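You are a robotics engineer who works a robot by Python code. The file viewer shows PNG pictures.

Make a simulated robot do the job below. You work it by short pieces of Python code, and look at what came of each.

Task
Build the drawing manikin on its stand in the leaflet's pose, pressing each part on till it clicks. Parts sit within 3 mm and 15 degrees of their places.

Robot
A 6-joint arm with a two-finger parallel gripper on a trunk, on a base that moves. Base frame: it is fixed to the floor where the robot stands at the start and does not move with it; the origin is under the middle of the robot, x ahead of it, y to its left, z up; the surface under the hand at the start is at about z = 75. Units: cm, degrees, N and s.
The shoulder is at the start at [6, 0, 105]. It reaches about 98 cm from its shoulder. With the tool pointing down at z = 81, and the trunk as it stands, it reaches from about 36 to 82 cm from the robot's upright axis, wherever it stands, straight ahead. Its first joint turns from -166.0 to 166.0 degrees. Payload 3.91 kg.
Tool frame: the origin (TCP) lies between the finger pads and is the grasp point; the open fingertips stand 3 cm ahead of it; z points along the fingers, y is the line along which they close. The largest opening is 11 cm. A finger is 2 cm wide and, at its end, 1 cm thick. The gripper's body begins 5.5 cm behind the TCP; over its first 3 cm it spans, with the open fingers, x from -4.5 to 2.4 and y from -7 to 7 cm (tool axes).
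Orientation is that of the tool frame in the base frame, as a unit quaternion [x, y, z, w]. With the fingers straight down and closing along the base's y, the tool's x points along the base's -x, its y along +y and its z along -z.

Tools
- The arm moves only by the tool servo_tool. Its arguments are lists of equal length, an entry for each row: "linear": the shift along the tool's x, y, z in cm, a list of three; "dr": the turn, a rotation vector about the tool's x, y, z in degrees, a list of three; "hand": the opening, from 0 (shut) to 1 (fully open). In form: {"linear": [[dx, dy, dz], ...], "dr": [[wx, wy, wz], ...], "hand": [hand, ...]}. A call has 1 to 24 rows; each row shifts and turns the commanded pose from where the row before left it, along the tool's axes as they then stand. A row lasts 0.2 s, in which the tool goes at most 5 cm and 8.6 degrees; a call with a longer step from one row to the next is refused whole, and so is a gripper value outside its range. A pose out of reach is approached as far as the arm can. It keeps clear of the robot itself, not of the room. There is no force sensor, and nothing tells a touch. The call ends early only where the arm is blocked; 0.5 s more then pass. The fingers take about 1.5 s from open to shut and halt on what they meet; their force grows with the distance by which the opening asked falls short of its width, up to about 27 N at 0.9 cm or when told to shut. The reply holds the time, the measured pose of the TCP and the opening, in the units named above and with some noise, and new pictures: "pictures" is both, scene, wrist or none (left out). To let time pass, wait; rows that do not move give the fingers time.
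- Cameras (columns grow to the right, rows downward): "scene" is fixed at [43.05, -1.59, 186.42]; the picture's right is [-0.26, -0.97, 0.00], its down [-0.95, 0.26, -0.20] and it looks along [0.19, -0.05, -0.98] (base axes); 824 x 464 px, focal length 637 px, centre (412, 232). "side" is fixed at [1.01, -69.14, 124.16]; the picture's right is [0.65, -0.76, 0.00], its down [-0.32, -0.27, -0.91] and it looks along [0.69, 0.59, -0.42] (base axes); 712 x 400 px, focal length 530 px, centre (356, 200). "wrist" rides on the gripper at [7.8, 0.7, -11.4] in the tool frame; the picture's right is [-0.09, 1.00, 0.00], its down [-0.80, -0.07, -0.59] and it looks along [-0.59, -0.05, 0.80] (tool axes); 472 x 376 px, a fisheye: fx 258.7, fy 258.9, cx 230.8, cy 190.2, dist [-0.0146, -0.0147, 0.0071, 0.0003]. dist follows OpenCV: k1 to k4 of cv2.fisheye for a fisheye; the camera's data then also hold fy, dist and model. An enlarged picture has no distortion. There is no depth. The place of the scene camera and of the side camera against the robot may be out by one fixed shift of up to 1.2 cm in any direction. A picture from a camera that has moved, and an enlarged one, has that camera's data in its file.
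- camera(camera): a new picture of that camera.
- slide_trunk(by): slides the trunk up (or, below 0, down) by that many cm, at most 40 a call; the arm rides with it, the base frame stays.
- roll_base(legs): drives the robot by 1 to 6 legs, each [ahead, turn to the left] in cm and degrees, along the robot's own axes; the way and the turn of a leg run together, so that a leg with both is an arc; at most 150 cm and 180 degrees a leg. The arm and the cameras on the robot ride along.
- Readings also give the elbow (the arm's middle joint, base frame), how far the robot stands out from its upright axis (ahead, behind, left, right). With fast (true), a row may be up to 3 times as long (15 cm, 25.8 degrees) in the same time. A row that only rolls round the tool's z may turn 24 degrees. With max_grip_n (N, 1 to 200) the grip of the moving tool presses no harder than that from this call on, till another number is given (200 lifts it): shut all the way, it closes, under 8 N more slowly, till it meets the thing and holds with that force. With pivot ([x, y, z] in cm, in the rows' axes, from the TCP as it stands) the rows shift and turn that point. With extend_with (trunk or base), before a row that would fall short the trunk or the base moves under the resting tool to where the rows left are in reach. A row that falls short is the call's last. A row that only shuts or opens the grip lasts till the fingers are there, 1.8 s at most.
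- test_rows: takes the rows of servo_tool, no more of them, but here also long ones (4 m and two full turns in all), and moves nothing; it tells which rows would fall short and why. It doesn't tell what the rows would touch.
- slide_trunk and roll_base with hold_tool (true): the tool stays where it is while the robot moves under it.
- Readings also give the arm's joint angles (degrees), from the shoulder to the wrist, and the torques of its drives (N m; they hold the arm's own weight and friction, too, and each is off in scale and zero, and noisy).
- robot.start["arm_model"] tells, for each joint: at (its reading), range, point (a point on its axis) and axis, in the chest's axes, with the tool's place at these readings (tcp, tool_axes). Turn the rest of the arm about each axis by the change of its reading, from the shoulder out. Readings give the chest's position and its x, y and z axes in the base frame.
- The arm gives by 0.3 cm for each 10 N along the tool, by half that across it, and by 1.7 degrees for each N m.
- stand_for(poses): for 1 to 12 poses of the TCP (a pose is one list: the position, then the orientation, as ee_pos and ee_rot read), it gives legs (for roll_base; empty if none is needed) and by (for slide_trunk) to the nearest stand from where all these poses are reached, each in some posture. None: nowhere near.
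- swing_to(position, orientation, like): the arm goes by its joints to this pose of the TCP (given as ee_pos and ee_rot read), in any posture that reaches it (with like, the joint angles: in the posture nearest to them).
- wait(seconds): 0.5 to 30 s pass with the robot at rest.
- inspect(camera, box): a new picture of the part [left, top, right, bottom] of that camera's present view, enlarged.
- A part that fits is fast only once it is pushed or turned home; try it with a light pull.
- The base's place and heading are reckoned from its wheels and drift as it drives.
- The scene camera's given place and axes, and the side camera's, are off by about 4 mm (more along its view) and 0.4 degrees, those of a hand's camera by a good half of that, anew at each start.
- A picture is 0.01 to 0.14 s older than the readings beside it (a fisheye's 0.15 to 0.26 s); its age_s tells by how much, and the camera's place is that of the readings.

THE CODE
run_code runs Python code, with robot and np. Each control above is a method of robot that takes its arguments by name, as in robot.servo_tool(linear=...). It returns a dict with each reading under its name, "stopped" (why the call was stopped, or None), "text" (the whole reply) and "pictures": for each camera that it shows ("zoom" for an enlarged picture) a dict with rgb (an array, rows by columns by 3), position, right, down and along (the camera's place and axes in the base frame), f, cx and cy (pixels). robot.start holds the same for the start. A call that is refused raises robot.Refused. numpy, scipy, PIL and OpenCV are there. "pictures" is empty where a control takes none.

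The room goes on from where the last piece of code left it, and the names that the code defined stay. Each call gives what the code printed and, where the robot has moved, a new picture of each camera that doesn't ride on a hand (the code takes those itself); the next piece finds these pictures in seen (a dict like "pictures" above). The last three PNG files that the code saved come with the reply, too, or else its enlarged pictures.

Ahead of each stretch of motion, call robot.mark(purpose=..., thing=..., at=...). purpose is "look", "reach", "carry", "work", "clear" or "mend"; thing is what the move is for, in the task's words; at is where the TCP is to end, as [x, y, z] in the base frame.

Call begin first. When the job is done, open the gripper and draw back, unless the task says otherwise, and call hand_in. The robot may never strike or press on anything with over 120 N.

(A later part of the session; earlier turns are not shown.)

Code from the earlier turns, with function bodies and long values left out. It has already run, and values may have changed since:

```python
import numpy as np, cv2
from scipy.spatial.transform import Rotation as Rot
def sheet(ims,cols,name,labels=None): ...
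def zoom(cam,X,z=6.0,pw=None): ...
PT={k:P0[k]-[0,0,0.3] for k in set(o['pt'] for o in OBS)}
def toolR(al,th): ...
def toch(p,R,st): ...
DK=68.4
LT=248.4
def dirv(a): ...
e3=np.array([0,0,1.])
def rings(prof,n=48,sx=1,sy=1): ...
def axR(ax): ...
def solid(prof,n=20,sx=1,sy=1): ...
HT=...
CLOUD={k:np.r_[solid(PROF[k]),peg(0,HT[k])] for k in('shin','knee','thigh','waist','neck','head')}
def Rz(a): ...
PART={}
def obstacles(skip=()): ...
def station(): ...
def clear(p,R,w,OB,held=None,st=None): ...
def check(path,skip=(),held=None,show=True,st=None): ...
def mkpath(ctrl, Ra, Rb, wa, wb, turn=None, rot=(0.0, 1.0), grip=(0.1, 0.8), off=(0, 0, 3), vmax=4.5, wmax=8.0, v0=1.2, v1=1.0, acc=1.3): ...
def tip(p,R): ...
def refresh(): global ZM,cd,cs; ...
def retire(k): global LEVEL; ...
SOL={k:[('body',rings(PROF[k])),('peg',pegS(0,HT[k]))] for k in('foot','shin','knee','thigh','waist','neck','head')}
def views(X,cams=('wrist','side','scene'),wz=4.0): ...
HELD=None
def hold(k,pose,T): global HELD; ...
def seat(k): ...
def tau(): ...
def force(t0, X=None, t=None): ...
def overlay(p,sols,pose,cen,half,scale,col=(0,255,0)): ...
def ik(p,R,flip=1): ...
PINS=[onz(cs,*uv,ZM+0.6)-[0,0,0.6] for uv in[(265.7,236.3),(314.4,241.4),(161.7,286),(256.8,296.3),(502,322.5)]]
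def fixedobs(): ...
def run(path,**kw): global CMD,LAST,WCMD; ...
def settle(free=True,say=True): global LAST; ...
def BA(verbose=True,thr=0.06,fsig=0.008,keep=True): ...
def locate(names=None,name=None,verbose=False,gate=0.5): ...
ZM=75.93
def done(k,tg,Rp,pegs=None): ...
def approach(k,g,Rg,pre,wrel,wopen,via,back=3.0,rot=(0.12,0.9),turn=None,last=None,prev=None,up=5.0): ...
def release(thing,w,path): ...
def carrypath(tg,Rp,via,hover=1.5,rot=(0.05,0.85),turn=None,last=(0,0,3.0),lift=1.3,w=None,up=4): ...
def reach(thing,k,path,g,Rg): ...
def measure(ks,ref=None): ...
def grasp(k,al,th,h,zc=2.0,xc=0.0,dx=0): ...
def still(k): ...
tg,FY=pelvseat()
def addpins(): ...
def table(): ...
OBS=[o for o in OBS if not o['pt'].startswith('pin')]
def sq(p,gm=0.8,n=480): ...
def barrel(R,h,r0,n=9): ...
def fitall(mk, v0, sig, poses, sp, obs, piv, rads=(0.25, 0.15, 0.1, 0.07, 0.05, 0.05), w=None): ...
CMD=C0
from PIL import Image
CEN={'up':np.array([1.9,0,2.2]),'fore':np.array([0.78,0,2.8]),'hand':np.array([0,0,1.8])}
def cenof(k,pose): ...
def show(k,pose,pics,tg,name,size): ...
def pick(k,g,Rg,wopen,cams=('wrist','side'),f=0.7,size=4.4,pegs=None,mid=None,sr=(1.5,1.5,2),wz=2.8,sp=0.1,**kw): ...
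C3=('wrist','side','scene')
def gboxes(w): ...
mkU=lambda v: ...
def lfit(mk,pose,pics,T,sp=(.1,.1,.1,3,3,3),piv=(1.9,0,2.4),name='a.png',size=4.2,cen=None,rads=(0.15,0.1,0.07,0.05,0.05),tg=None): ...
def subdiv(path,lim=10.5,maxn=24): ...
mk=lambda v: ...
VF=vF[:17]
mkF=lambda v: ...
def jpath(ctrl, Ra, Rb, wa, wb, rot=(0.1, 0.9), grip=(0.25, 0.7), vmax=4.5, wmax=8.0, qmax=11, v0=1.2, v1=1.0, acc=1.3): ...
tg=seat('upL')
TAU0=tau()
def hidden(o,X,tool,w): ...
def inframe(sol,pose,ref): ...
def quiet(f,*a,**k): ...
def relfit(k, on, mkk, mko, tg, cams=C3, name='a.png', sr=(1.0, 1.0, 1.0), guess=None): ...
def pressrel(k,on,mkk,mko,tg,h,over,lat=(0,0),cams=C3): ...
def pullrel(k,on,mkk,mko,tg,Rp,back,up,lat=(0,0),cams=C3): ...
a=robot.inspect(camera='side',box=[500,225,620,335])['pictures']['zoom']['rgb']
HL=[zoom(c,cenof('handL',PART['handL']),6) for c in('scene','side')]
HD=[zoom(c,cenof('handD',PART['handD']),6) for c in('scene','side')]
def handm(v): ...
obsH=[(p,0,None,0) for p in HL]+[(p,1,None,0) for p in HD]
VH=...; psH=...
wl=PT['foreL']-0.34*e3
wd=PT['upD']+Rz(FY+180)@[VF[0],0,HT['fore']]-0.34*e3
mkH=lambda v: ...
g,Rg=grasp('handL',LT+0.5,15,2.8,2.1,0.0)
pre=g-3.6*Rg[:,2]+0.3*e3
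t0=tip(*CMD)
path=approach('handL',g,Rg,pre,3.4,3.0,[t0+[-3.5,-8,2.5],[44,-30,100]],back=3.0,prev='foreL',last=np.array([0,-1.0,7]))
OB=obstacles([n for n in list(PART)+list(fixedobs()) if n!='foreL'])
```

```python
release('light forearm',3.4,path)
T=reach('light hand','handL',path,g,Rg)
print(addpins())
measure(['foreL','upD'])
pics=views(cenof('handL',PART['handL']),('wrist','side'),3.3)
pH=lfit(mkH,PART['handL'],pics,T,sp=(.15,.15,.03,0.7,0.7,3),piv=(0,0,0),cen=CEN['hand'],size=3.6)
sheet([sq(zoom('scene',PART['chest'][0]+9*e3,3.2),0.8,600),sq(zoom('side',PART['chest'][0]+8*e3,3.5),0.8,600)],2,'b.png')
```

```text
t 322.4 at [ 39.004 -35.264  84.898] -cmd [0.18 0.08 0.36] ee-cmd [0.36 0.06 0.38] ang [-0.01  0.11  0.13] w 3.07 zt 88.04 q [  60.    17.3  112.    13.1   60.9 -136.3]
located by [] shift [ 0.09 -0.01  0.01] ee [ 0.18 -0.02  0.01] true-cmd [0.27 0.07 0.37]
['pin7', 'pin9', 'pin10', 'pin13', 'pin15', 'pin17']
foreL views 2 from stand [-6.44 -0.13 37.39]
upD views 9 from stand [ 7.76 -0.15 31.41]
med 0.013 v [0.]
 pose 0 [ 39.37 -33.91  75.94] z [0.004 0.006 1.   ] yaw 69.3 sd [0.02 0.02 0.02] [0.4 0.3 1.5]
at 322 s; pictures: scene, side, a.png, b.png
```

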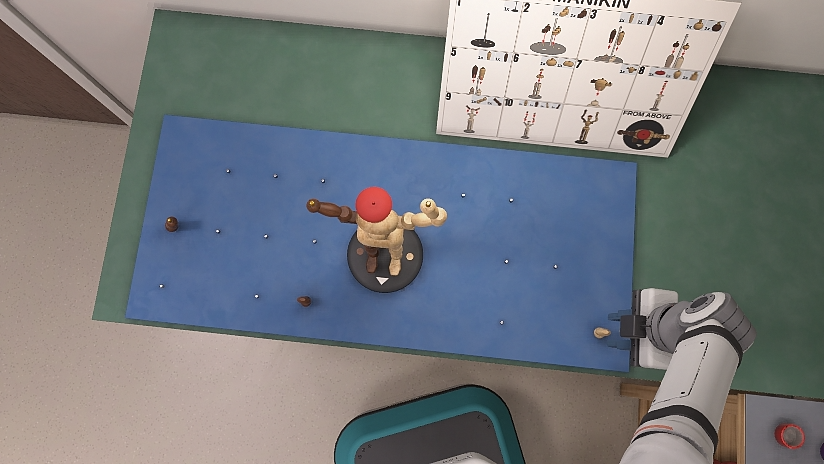

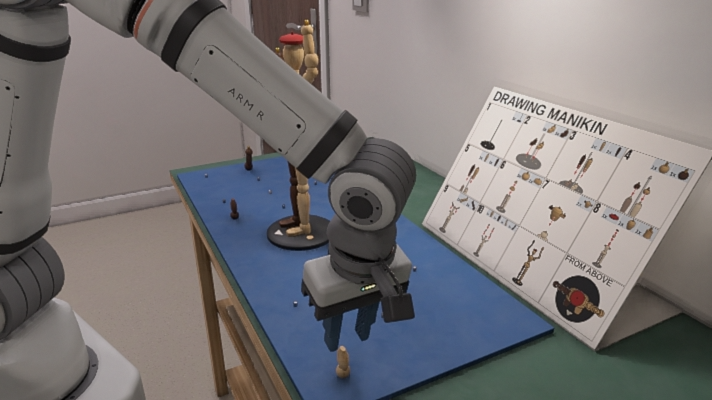

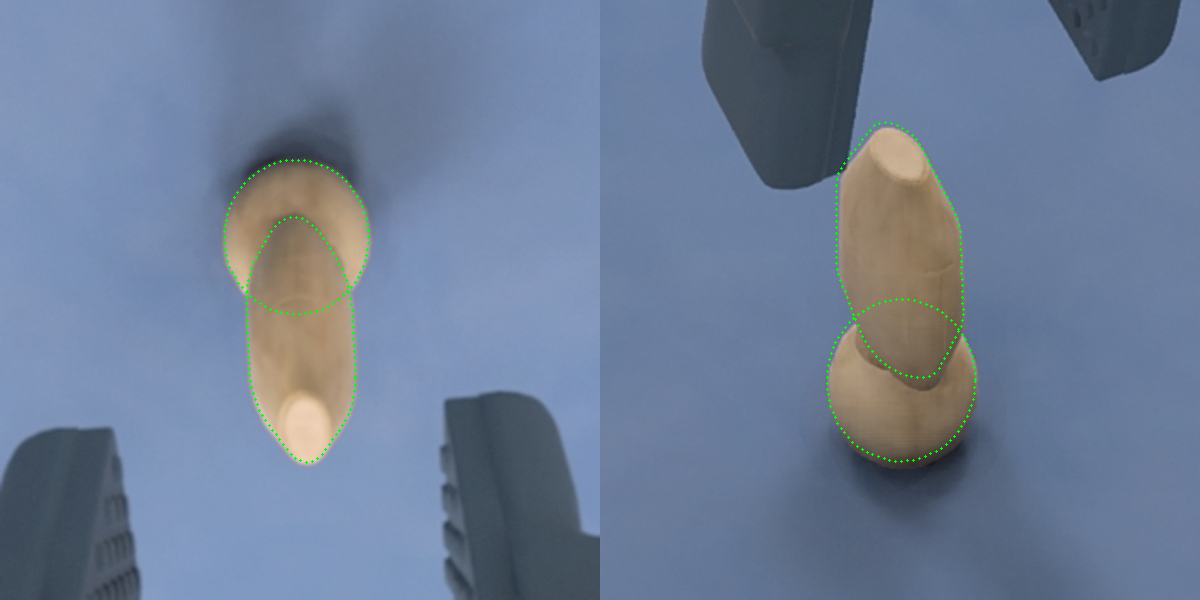

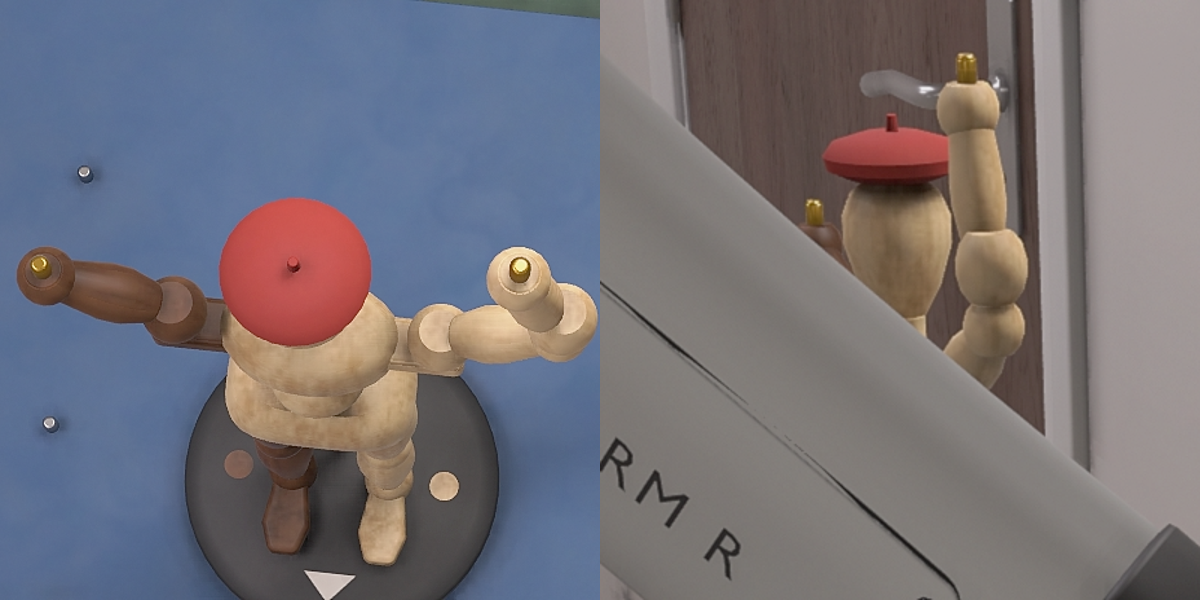

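```python
pW=lfit(mkH,psH[0],pics[:1],T,sp=(.2,.2,.05,0.3,0.3,2),piv=(0,0,0),name=None)
PART['handL']=pW;bpin=np.array([*psH[0][0][:2],ZM])
g,Rg=grasp('handL',LT+0.7,15,2.8,2.1,0.0)
T=pick('handL',g,Rg,3.0,pegs=[],sr=(2,2,2),f=0.7,size=3.6,wz=3.3,sp=0.15)
PINS.append(bpin);print('tip',tip(*T)-g)
CMD[0]=CMD[0]+0.4*(T[0]-CMD[0])
tg=seat('foreL');Rp=Rz(FY)
path,pf,mc=carrypath(tg+[0.1,0.05,0],Rp,[[42,-31,100],[52,-19,121]],hover=1.3,last=(-0.8,-1.6,3.6),up=9)
print(np.array([tip(a,b) for a,b,c in path]).round(1),mc)
```

```text
med 0.007 v [0.]
 pose 0 [ 39.38 -33.88  75.96] z [0.002 0.003 1.   ] yaw 69.0 sd [0.02 0.04 0.05] [0.3 0.2 1.6]
t 324.6 at [ 39.106 -34.34   80.472] -cmd [-0.08  0.04 -0.32] ee-cmd [ 0.05 -0.09 -0.28] ang [-0.1   0.14  0.01] w 1.09 zt 88.04 q [  59.2   20.3  115.7   14.3   54.3 -137.6]
located by ['pin17'] shift [ 0.09 -0.08  0.03] ee [ 0.13 -0.13  0.04] true-cmd [ 0.01 -0.04 -0.29]
handL fit base [ 39.278 -34.017  75.91 ] shift [-0.098 -0.135 -0.05 ] turn [-0.4  1.  -0.1] tilt [1.1 0.5] yaw 69.0 sd [0.03 0.05 0.07] [1.  0.6 2. ] med|e| 0.010
in hand [0.779 0.059 4.54 ]
tip [ 0.    -0.048 -0.292]
clear: {'tip': (2.01, 'foreL', 15), 'finger': (4.4, 'foreL', 15), 'held': (0.58, 'foreL', 15)} rows 15
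  q min [  18    4   59   13   56 -137] max [ 59  19 115  17 109 -83] end [ 18  10  64  16 103 -83] max step [5 3 6 1 6 6]
clear: {'tip': (0.8, 'foreL', 0), 'finger': (3.16, 'foreL', 0)} rows 1
  q min [ 18  10  67  16 101 -83] max [ 18  10  67  16 101 -83] end [ 18  10  67  16 101 -83] max step [0 0 0 0 0 0]
  lean [248.6  15.7]
[[ 39.5 -33.7  77.8]
 [ 39.5 -33.7  79.1]
 [ 39.5 -33.6  81.6]
 [ 39.7 -33.4  85.3]
 [ 40.2 -32.9  89.7]
 [ 41.1 -31.9  94. ]
 [ 42.2 -30.6  98.1]
 [ 43.6 -29.  102. ]
 [ 45.1 -27.2 105.8]
 [ 46.8 -25.2 109.5]
 [ 48.6 -23.  112.8]
 [ 50.7 -20.5 115.9]
 [ 53.  -17.7 118.4]
 [ 55.5 -14.4 120. ]
 [ 58.  -11.2 120.2]
 [ 59.5  -9.1 119. ]
 [ 59.9  -8.3 117.7]] 0.5819219523891899
at 325 s; pictures: scene, side, a.png
```

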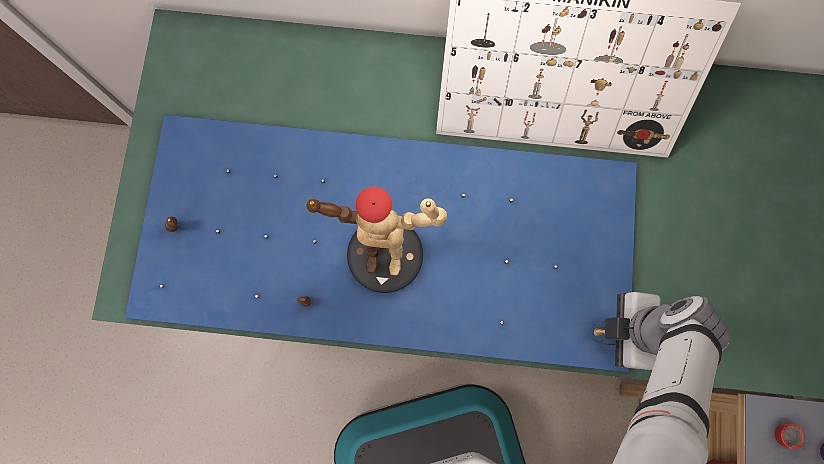

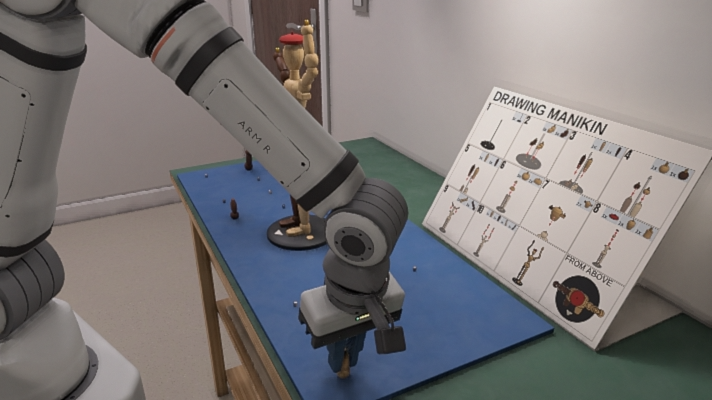

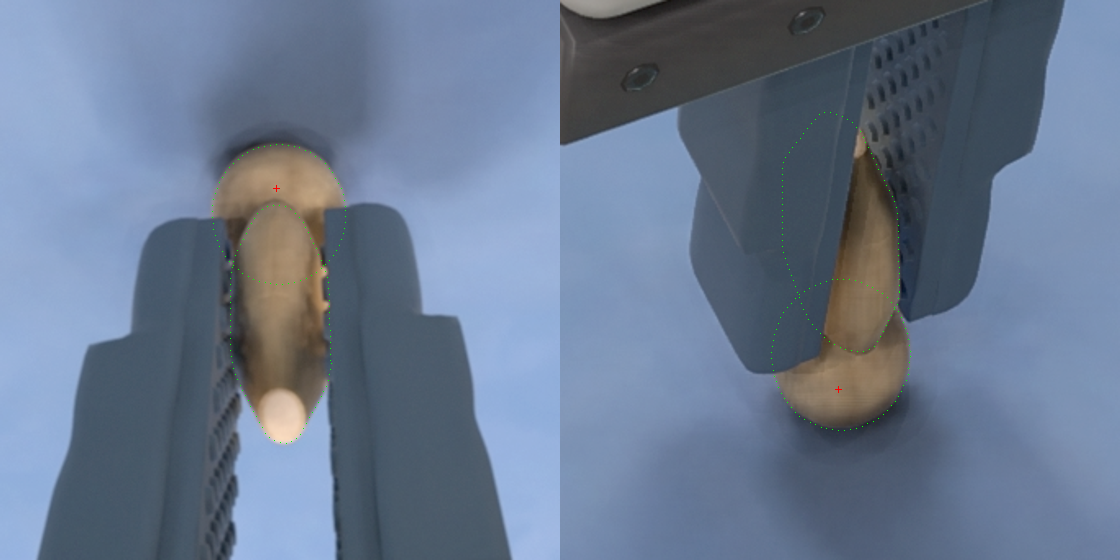

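```python
def carryrel(thing,k,on,mkk,mko,path,pf,tg,cams=C3,sr=(1.5,1.5,1.5)):
    global TAU0
    robot.mark(purpose='carry',thing=thing,at=pf.round(2).tolist());run(path);T=settle();T=locate(table()+[on]);TAU0=tau()
    pose,T=relfit(k,on,mkk,mko,tg,cams,sr=sr);hold(k,pose,T);return pose,T
def step(k,on,mkk,mko,tg,pose,h,f=0.7,ft=0.0,yaw=None,cams=C3,free=True):
    # sink to h above the seat, taking out f of the side offset and ft of the lean on the way
    global TAU0
    d=tg+h*e3-pose[0];d[:2]*=f;rvv=Rot.from_matrix(axR(pose[1][:,2]).T).as_rotvec()*ft
    if yaw is not None: rvv=rvv+ft*np.radians((yaw-np.degrees(np.arctan2(pose[1][1,0],pose[1][0,0]))+180)%360-180)*e3
    R1=Rot.from_rotvec(rvv).as_matrix()@CMD[1];dz1=max(d[2]/2,-0.15);p1=CMD[0]+(CMD[1]-R1)@HELD['b']+[d[0],d[1],dz1];n=max(1,int(np.ceil((dz1-d[2])/0.3)))
    run([(CMD[0],CMD[1],0.)]+[(p1+e3*(d[2]-dz1)*i/n,R1,0.) for i in range(n+1)]);T=settle(False);T=locate(table());F=force(TAU0);print('F',F.round(1))
    if free: TAU0=tau()
    pose,T=relfit(k,on,mkk,mko,tg,cams);hold(k,pose,T);return pose,F
pose,T=carryrel('light hand','handL','foreL',mkH,mkF,path,pf,tg)
```

```text
t 328.8 at [ 59.571  -9.164 120.459] -cmd [-0.02 -0.1  -0.14] ee-cmd [ 0.22 -0.28 -0.13] ang [-0.07 -0.06 -0.16] w 1.1 zt 88.04 q [ 18.4  10.9  63.5  16.2 103.5 -82.9]
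  res 581 pin2 wrist [0.119 0.053]
located by ['pin2', 'pin5', 'pin9', 'foreL'] shift [ 0.14 -0.09  0.03] ee [ 0.24 -0.18  0.01] true-cmd [ 0.11 -0.19 -0.11]
shifts {'wrist': array([-0.02,  0.03,  0.05]), 'side': array([-0.02,  0.01,  0.01])} hand says [ 0.23 -0.18  1.14] REL [ 0.25 -0.24  1.18] tilt [-0.7 -0.2] yaw 68.4
in hand [0.812 0.027 4.486]
at 329 s; pictures: scene, side, a.png
```

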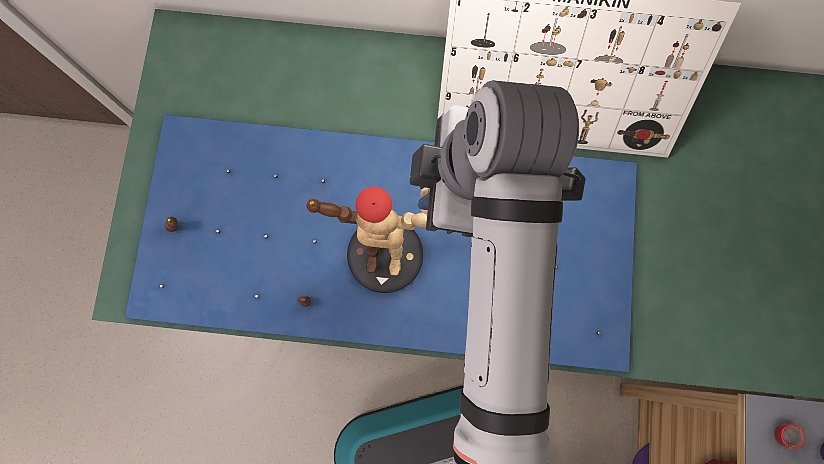

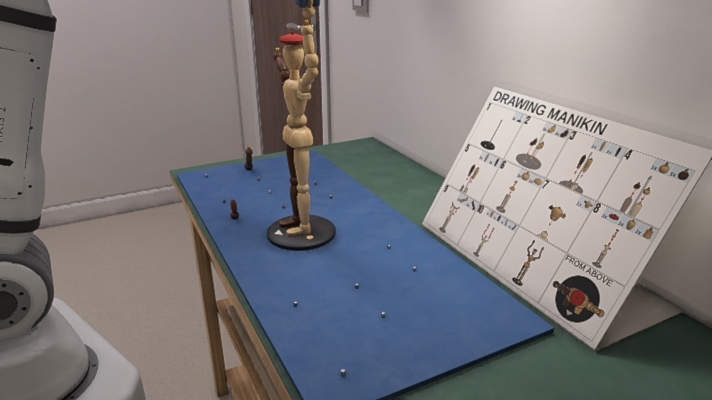

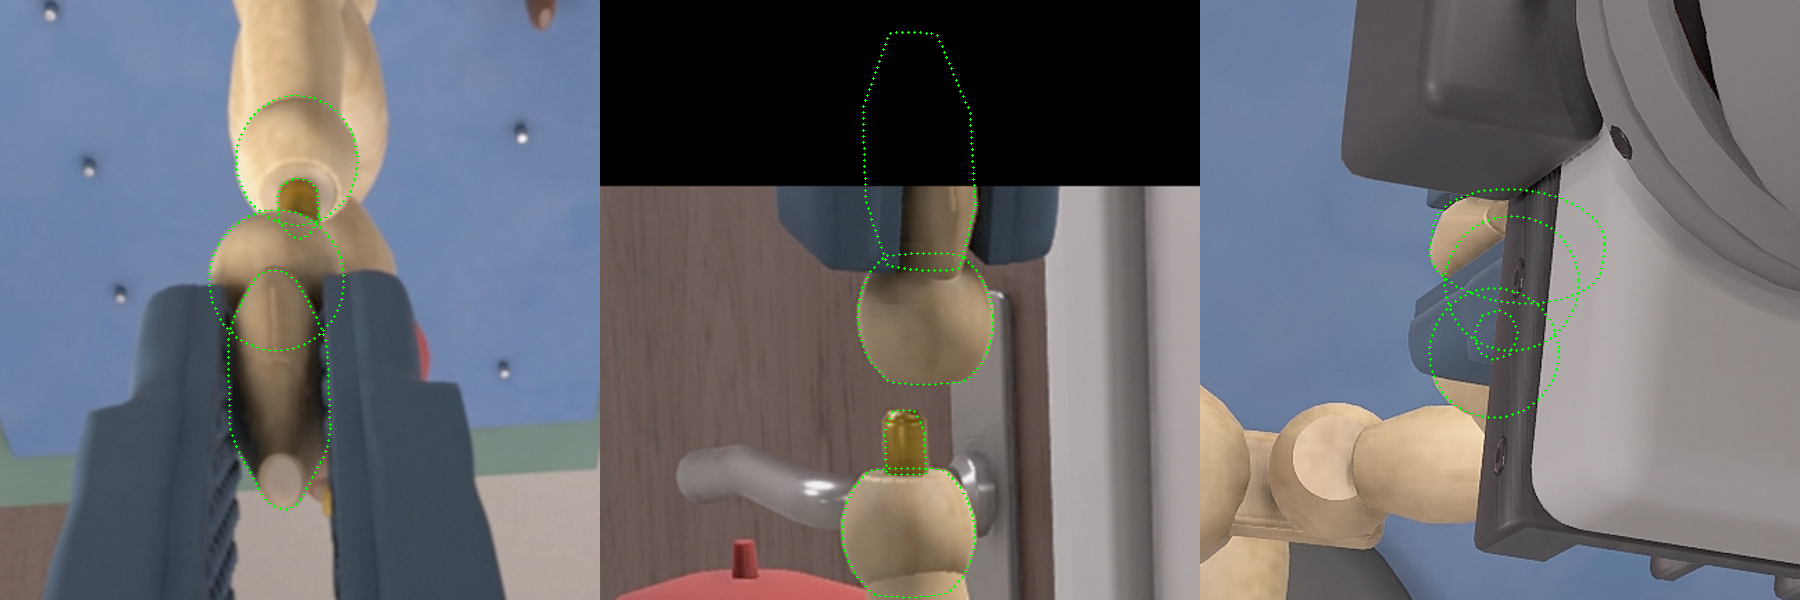

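```python
ii=[i for i,o in enumerate(OBS) if o['pt']=='pin2' and o['cam']=='wrist'];del OBS[ii[-1]];BA(False);refresh()
pose,F=step('handL','foreL',mkH,mkF,tg,pose,0.98,f=0.85)
```

```text
res 582 pin9 wrist [0.033 0.061]
t 329.9 at [ 59.392  -8.838 120.448] -cmd [0.01 0.03 0.06] ee-cmd [ 0.07 -0.2  -0.16] ang [ 0.02 -0.11 -0.12] w 1.1 zt 88.04 q [ 18.1  10.1  64.7  16.1 102.9 -82.8]
  res 581 pin5 wrist [0.03  0.053]
  res 582 pin9 wrist [0.032 0.063]
  res 584 pin2 wrist [ 0.057 -0.024]
located by ['pin2', 'pin5', 'pin9', 'pin12'] shift [-0.02 -0.1  -0.12] ee [ 0.07 -0.22 -0.22] true-cmd [-0.01 -0.08 -0.06]
F [-0.4 -0.2  0.6]
shifts {'wrist': array([-0.04,  0.03,  0.04]), 'side': array([-0.02,  0.01,  0.02])} hand says [-0.06  0.09  1.04] REL [-0.07  0.08  1.02] tilt [-0.5 -0.2] yaw 68.5
in hand [0.829 0.037 4.497]
at 330 s; pictures: scene, side, a.png
```

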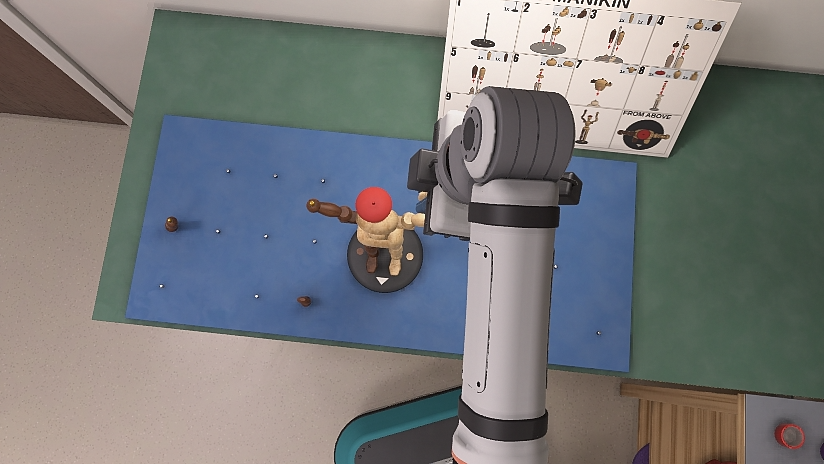

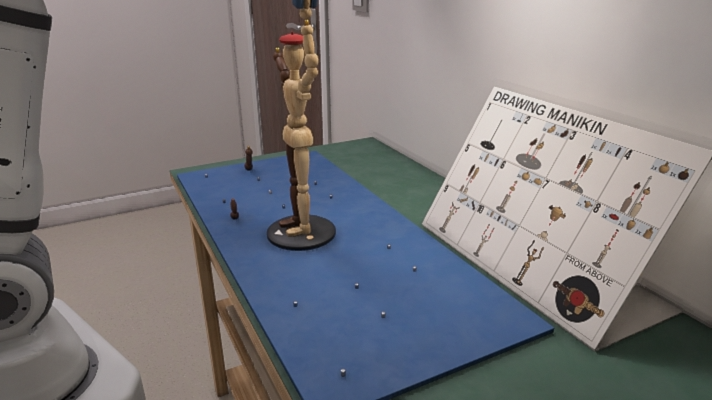

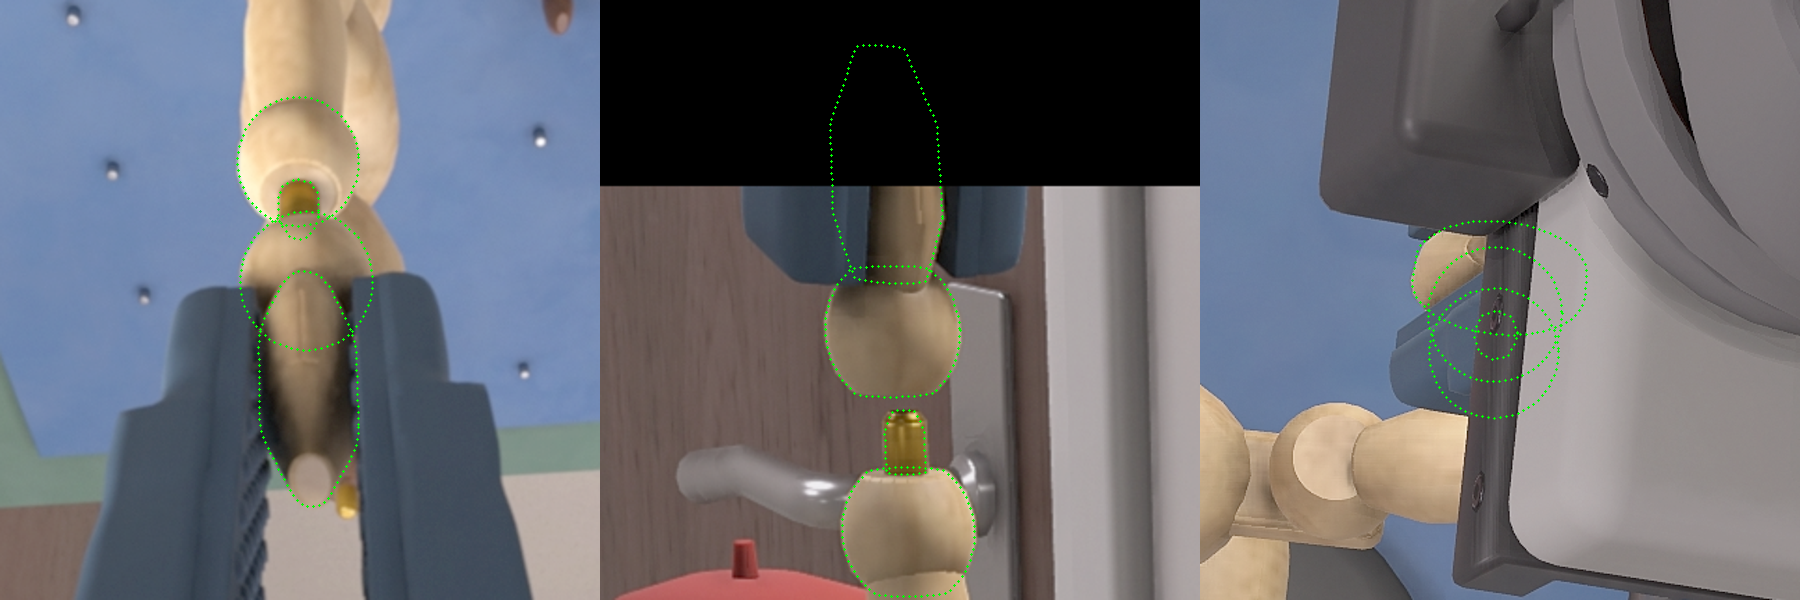

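```python
pose,F=step('handL','foreL',mkH,mkF,tg,pose,0.35,f=0.8,free=False);h=pose[0][2]-tg[2]
if h<0.52 and F[2]<3 and np.hypot(*(pose[0]-tg)[:2])<0.13:
    robot.mark(purpose='work',thing='light hand',at=pf.round(2).tolist())
    pose,F=pressrel('handL','foreL',mkH,mkF,tg,h,0.36)
```

```text
t 331.3 at [ 59.417  -8.999 119.493] -cmd [-0.02 -0.07 -0.23] ee-cmd [ 0.13 -0.15 -0.25] ang [ 0.02 -0.06 -0.13] w 1.1 zt 88.04 q [ 18.2   9.8  66.5  16.  101.6 -83.3]
  res 581 pin5 wrist [0.03  0.054]
  res 582 pin9 wrist [0.03  0.063]
  res 588 pin2 wrist [ 0.062 -0.031]
located by ['pin2', 'pin5', 'pin9', 'pin11', 'pin12'] shift [ 0.04 -0.04 -0.01] ee [ 0.15 -0.08 -0.02] true-cmd [ 0.02 -0.11 -0.24]
F [-0.1  0.3 -0.6]
shifts {'wrist': array([-0.01,  0.02,  0.01]), 'side': array([-0.02,  0.01,  0.01])} hand says [-0.02 -0.01  0.2 ] REL [-0.02 -0.03  0.23] tilt [-0.5 -0.2] yaw 68.5
in hand [0.843 0.034 4.467]
t 332.5 at [ 59.333  -9.132 119.249] -cmd [-0.11 -0.21  0.11] ee-cmd [-0.09 -0.27  0.05] ang [ 0.04 -0.08  0.03] w 1.09 zt 88.04 q [ 18.3   9.5  67.4  16.  101.  -83.6]
  res 588 pin2 wrist [ 0.063 -0.029]
located by ['pin2', 'pin5', 'pin9'] shift [ 0.04 -0.1  -0.07] ee [ 0.02 -0.07 -0.07] true-cmd [-0.07 -0.31  0.05]
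pressed F [0.4 0.1 3.4]
shifts {'wrist': array([-0.06, -0.1 , -0.08]), 'side': array([-0.03,  0.02, -0.02])} hand says [-0.06 -0.1   0.02] REL [-0.05 -0.04 -0.03] tilt [-0.3 -0.1] yaw 68.7
at 333 s; pictures: scene, side, a.png, b.png
```

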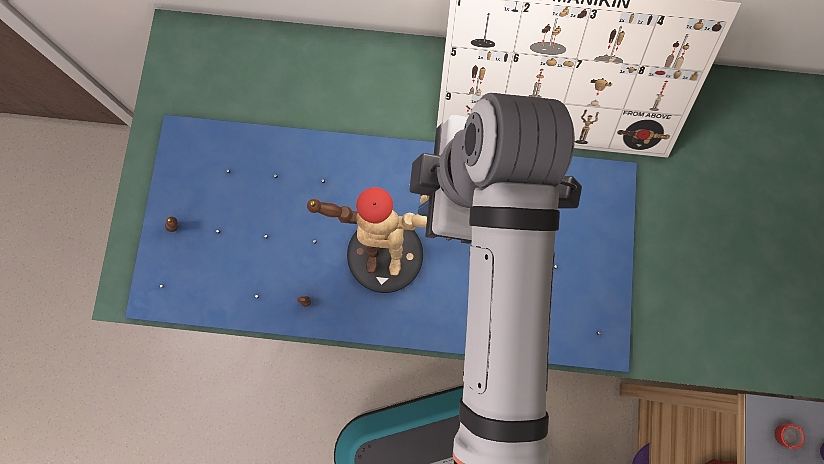

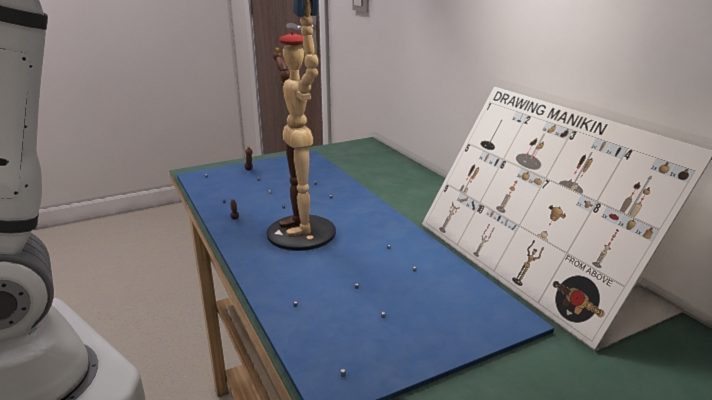

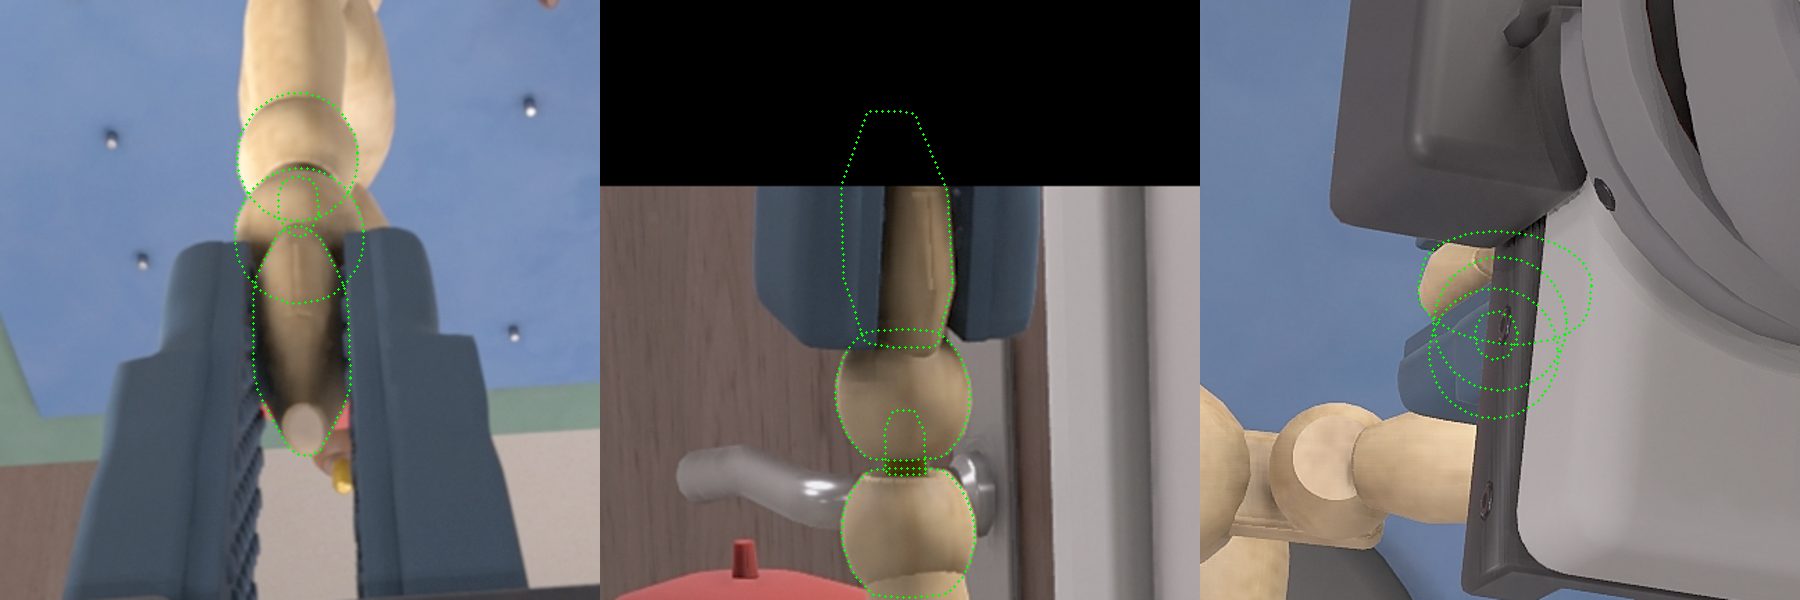

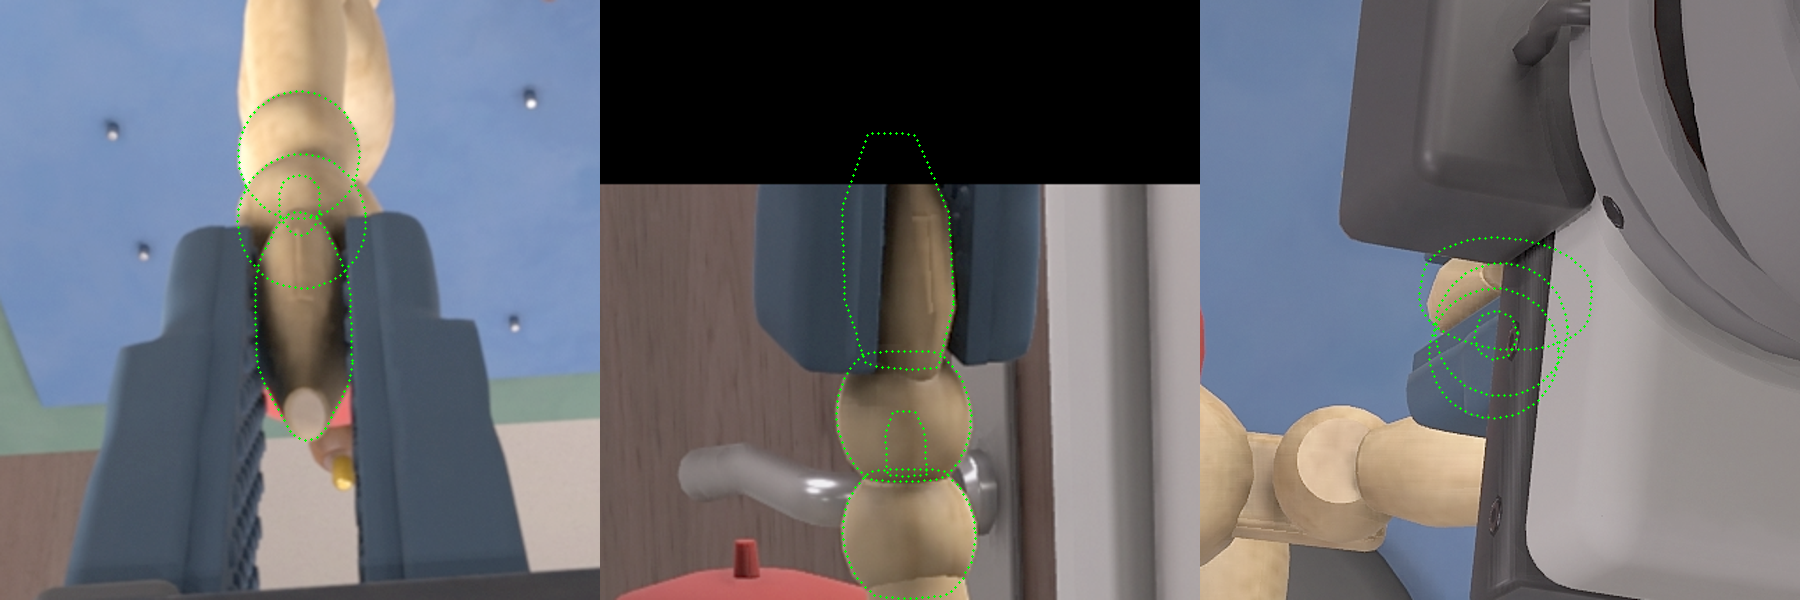

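```python
pose=pullrel('handL','foreL',mkH,mkF,tg,pose[1],0.3,0.5)
sheet([sq(zoom('side',tg+0.3*e3,6),0.7,700)],1,'b.png')
```

```text
t 335.2 at [ 59.405  -8.941 119.783] -cmd [-0.04 -0.02 -0.15] ee-cmd [ 0.08 -0.08 -0.15] ang [-0.15  0.08 -0.07] w 1.23 zt 88.04 q [ 18.    9.9  66.   15.8 102.  -83. ]
located by ['pin2', 'pin5', 'pin9', 'pin11', 'pin12'] shift [-0.02 -0.03 -0.03] ee [ 0.11 -0.07 -0.  ] true-cmd [-0.06 -0.04 -0.18]
pull F [ 0.6  0.1 -1. ] fingers say [-0.13  0.05  0.51]
shifts {'wrist': array([-0.08,  0.08,  0.03]), 'side': array([-0.07,  0.07,  0.02])} hand says [0.   0.   0.06] REL [-0.    0.03  0.04] tilt [-0.3  0.6] yaw 68.8
at 335 s; pictures: scene, side, a.png, b.png
```

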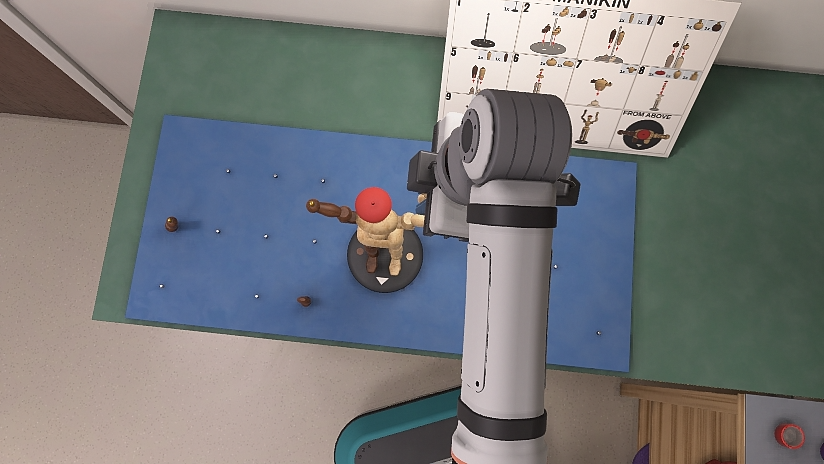

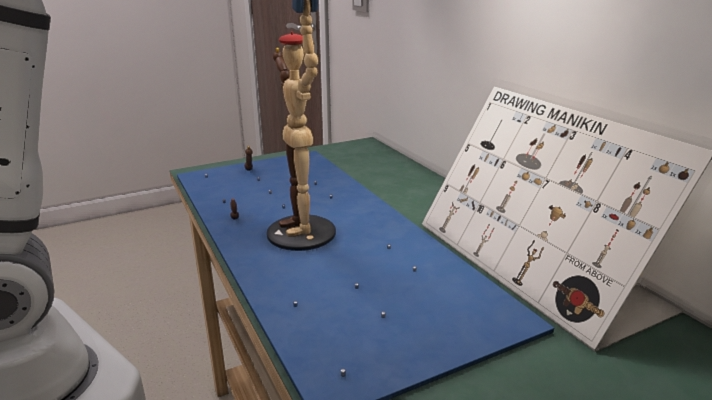

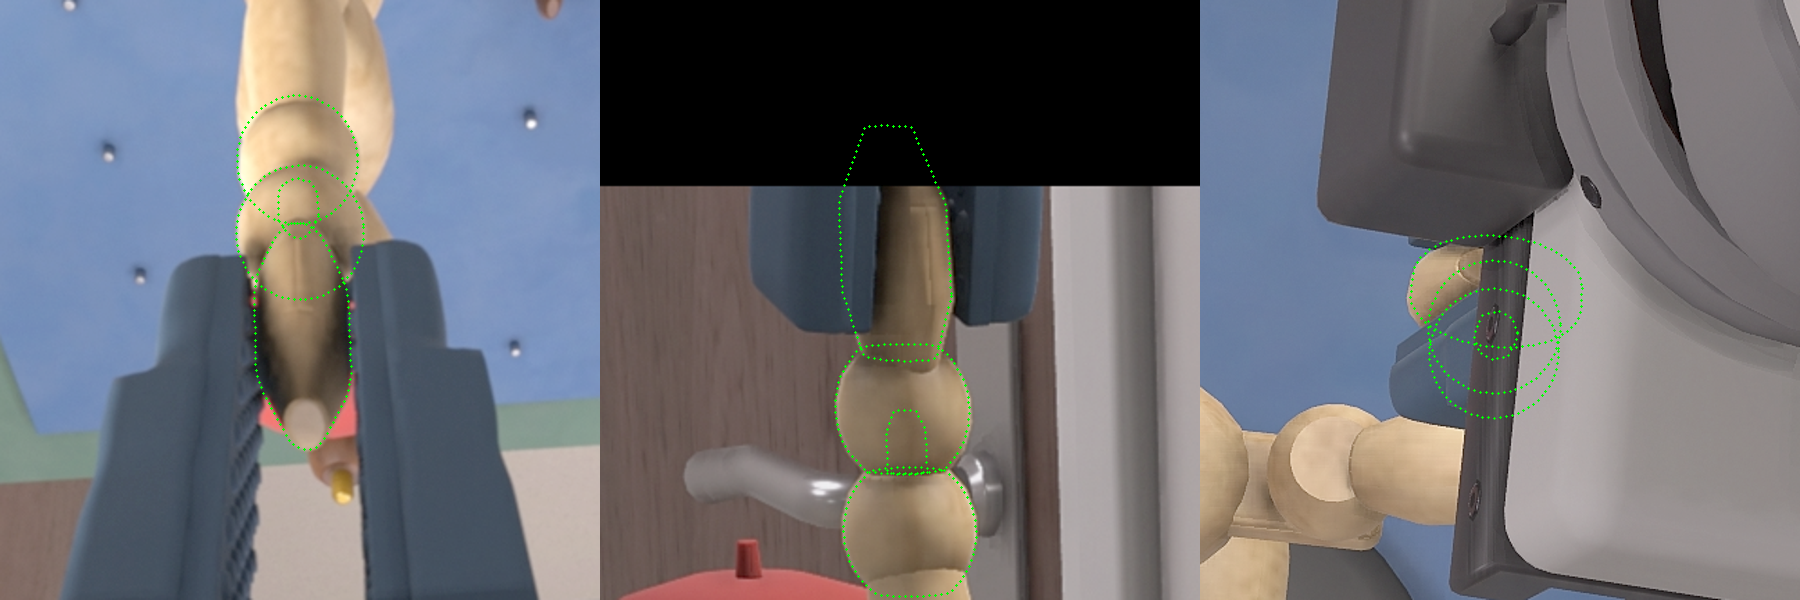

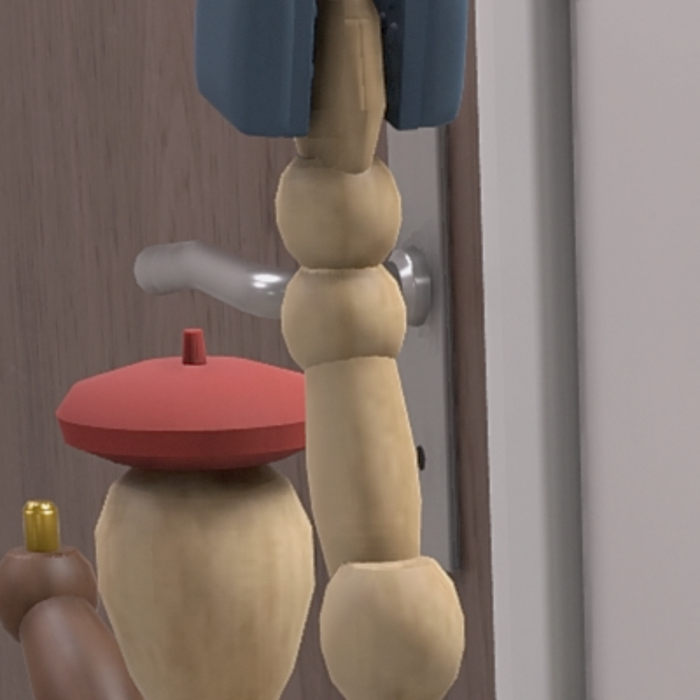

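```python
done('handL',tg+[0,0,0.02],Rz(FY),pegs={})
retire('foreL');del PT['foreL']
for th in(6,8,10,12):
    g,Rg=grasp('foreD',DK+0.5,th,1.02,2.45,0.05);pre=g-5.0*Rg[:,2]+0.3*dirv(DK);print(th,[None if q is None else q.round() for q in(ik(*toch(x-3*Rg[:,2],Rg,station())) for x in(pre,g))])
g,Rg=grasp('foreD',DK+0.5,8,1.02,2.45,0.05);pre=g-5.0*Rg[:,2]+0.3*dirv(DK)
t0=tip(*CMD);print(t0,g,pre)
path=approach('foreD',g,Rg,pre,2.8,3.8,[t0+[-7,0,4.2],[52,6,117],[64,24,103]],back=4.0,prev='handL',last=np.array([-1,0.3,8]),turn=-180,rot=(0.07,0.88))
print(np.array([np.r_[tip(a,b),ik(*toch(a,b,station()))] for a,b,c in path]).round().astype(int))
OB=obstacles([n for n in list(PART)+list(fixedobs()) if n!='handL']);print([round(min(v[0] for v in clear(a,b,c,OB)[0].values()),2) for a,b,c in path[:8]])
```

```text
6 [array([-29.,  57.,  43.,  -4.,  85., 140.]), array([-28.,  57.,  50.,  -4.,  78., 140.])]
8 [array([-29.,  59.,  39.,  -5.,  89., 141.]), array([-29.,  58.,  48.,  -5.,  80., 141.])]
10 [array([-30.,  61.,  34.,  -6.,  93., 141.]), array([-29.,  60.,  45.,  -6.,  83., 141.])]
12 [array([-30.,  64.,  28.,  -8.,  97., 141.]), array([-29.,  61.,  42.,  -8.,  86., 142.])]
[ 59.774  -8.182 117.047] [76.519 31.668 76.39 ] [76.88  32.596 81.341]
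clear: {'tip': (1.43, 'foreD', 29), 'finger': (2.58, 'foreD', 29)} rows 29
  q min [-29  -7  38 -10  83 -83] max [ 19  59  87  16 108 141] end [-29  59  39  -5  89 141] max step [ 5  7  8  3  5 12]
  from handL {'tip': 0.55, 'finger': 1.09}
clear: {'tip': (0.32, 'mat', 3), 'finger': (1.12, 'foreD', 3), 'body': (2.4, 'foreD', 3), 'box': (2.42, 'foreD', 3)} rows 3
  q min [-29  58  39  -5  80 141] max [-29  59  48  -5  89 141] end [-29  58  48  -5  80 141] max step [0 0 4 0 4 0]
[[ 60  -8 117  18  10  66  16 102 -83]
 [ 59  -9 119  19  10  62  16 105 -83]
 [ 57  -8 121  19   8  62  16 108 -83]
 [ 54  -6 120  17   1  71  16 104 -78]
 [ 53  -2 119  12  -3  77  14 100 -66]
 [ 53   0 119   8  -5  80  12  96 -55]
 [ 53   2 118   3  -6  83  10  92 -43]
 [ 53   4 117  -1  -7  85   7  90 -31]
 [ 54   6 116  -6  -7  86   4  87 -20]
 [ 54   8 115 -10  -6  87   1  85  -8]
 [ 55   9 114 -13  -4  87  -1  84   3]
 [ 56  11 113 -17  -3  87  -4  83  14]
 [ 57  13 111 -19   0  86  -6  83  25]
 [ 58  14 110 -22   2  85  -7  83  36]
 [ 59  16 109 -24   5  84  -9  83  45]
 [ 60  17 108 -25   8  82 -10  83  55]
 [ 61  19 107 -26  11  80 -10  84  64]
 [ 62  20 105 -27  15  78 -10  85  73]
 [ 63  21 104 -28  18  75 -10  86  82]
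 [ 64  23 103 -28  21  72 -10  87  90]
 [ 66  24 101 -29  25  69 -10  88  98]
 [ 67  25 100 -29  28  65  -9  89 106]
 [ 68  26  98 -29  32  61  -8  90 114]
 [ 69  27  97 -29  36  58  -7  91 122]
 [ 71  28  95 -29  39  54  -7  92 129]
 [ 72  30  93 -29  45  48  -6  93 137]
 [ 74  31  89 -29  51  42  -5  93 140]
 [ 76  32  85 -29  56  38  -5  92 140]
 [ 77  33  83 -29  58  38  -5  90 141]
 [ 77  33  81 -29  59  39  -5  89 141]]
[0.7, 0.62, 1.62, 4.01, 6.13, 7.53, 8.82, 10.19]
at 335 s; pictures: none, as the robot has not moved
```

```python
z=CMD[1][:,2];t1=t0-3.2*z
p2=mkpath([t1,t1+[-1.5,0,1.5],t0+[-7.5,2,3.8],[52,7,117],[64,24,103],pre+[-1,0.3,8],pre],CMD[1],Rg,2.8,3.8,turn=-180,rot=(0.03,0.88),grip=(0.25,0.7),v0=2.0)
path=[(CMD[0],CMD[1],2.8),(CMD[0]-1.2*z,CMD[1],2.8)]+p2
b_=check(path,skip=['handL']);print([round(min(v[0] for v in clear(a,b,c,OB)[0].values()),2) for a,b,c in path[:8]],len(path))
assert min(v[0] for v in b_.values())>1.0
release('light hand',2.8,path)
T=reach('dark forearm','foreD',path,g,Rg)
print(addpins())
measure(['upD'])
print(still('foreD'),PT['foreD'])
pics=views(cenof('foreD',PART['foreD']),('wrist','side'),2.8)
pF=lfit(mkF,PART['foreD'],pics,T,sp=(.1,.1,.03,1.5,1.5,3),piv=(0,0,0),cen=CEN['fore'],size=4.5)
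sheet([sq(zoom('scene',PART['chest'][0]+11*e3,3.0),0.8,600),sq(zoom('side',PART['chest'][0]+10*e3,3.0),0.8,600)],2,'b.png')
```

```text
clear: {'tip': (1.43, 'foreD', 30), 'finger': (2.58, 'foreD', 30)} rows 30
  q min [-29  -7  38 -10  83 -83] max [ 19  59  87  17 109 141] end [-29  59  39  -5  89 141] max step [ 5  6  9  3  5 12]
[0.7, 0.72, 1.53, 2.07, 3.74, 6.01, 7.61, 8.93] 31
t 343.1 at [76.829 32.939 84.312] -cmd [-0.2  -0.05 -0.  ] ee-cmd [ 0.08  0.1  -0.08] ang [-0.05  0.04  0.04] w 3.71 zt 88.04 q [-29.1  59.   38.2  -5.2  88.9 140.6]
located by ['pin2', 'pin9'] shift [ 0.16  0.07 -0.06] ee [ 0.28  0.15 -0.08] true-cmd [-0.04  0.02 -0.06]
['pin7', 'pin9', 'pin10', 'pin13', 'pin15']
upD views 11 from stand [ 7.75 -0.14 31.41]
wrist sees foreD [0.05 0.02]
True [75.997 30.339 82.271]
med 0.008 v [0.]
 pose 0 [76.63 31.86 75.92] z [-0.015 -0.038  0.999] yaw -112.1 sd [0.01 0.02 0.01] [0.3 0.4 1.3]
at 343 s; pictures: scene, side, a.png, b.png
```

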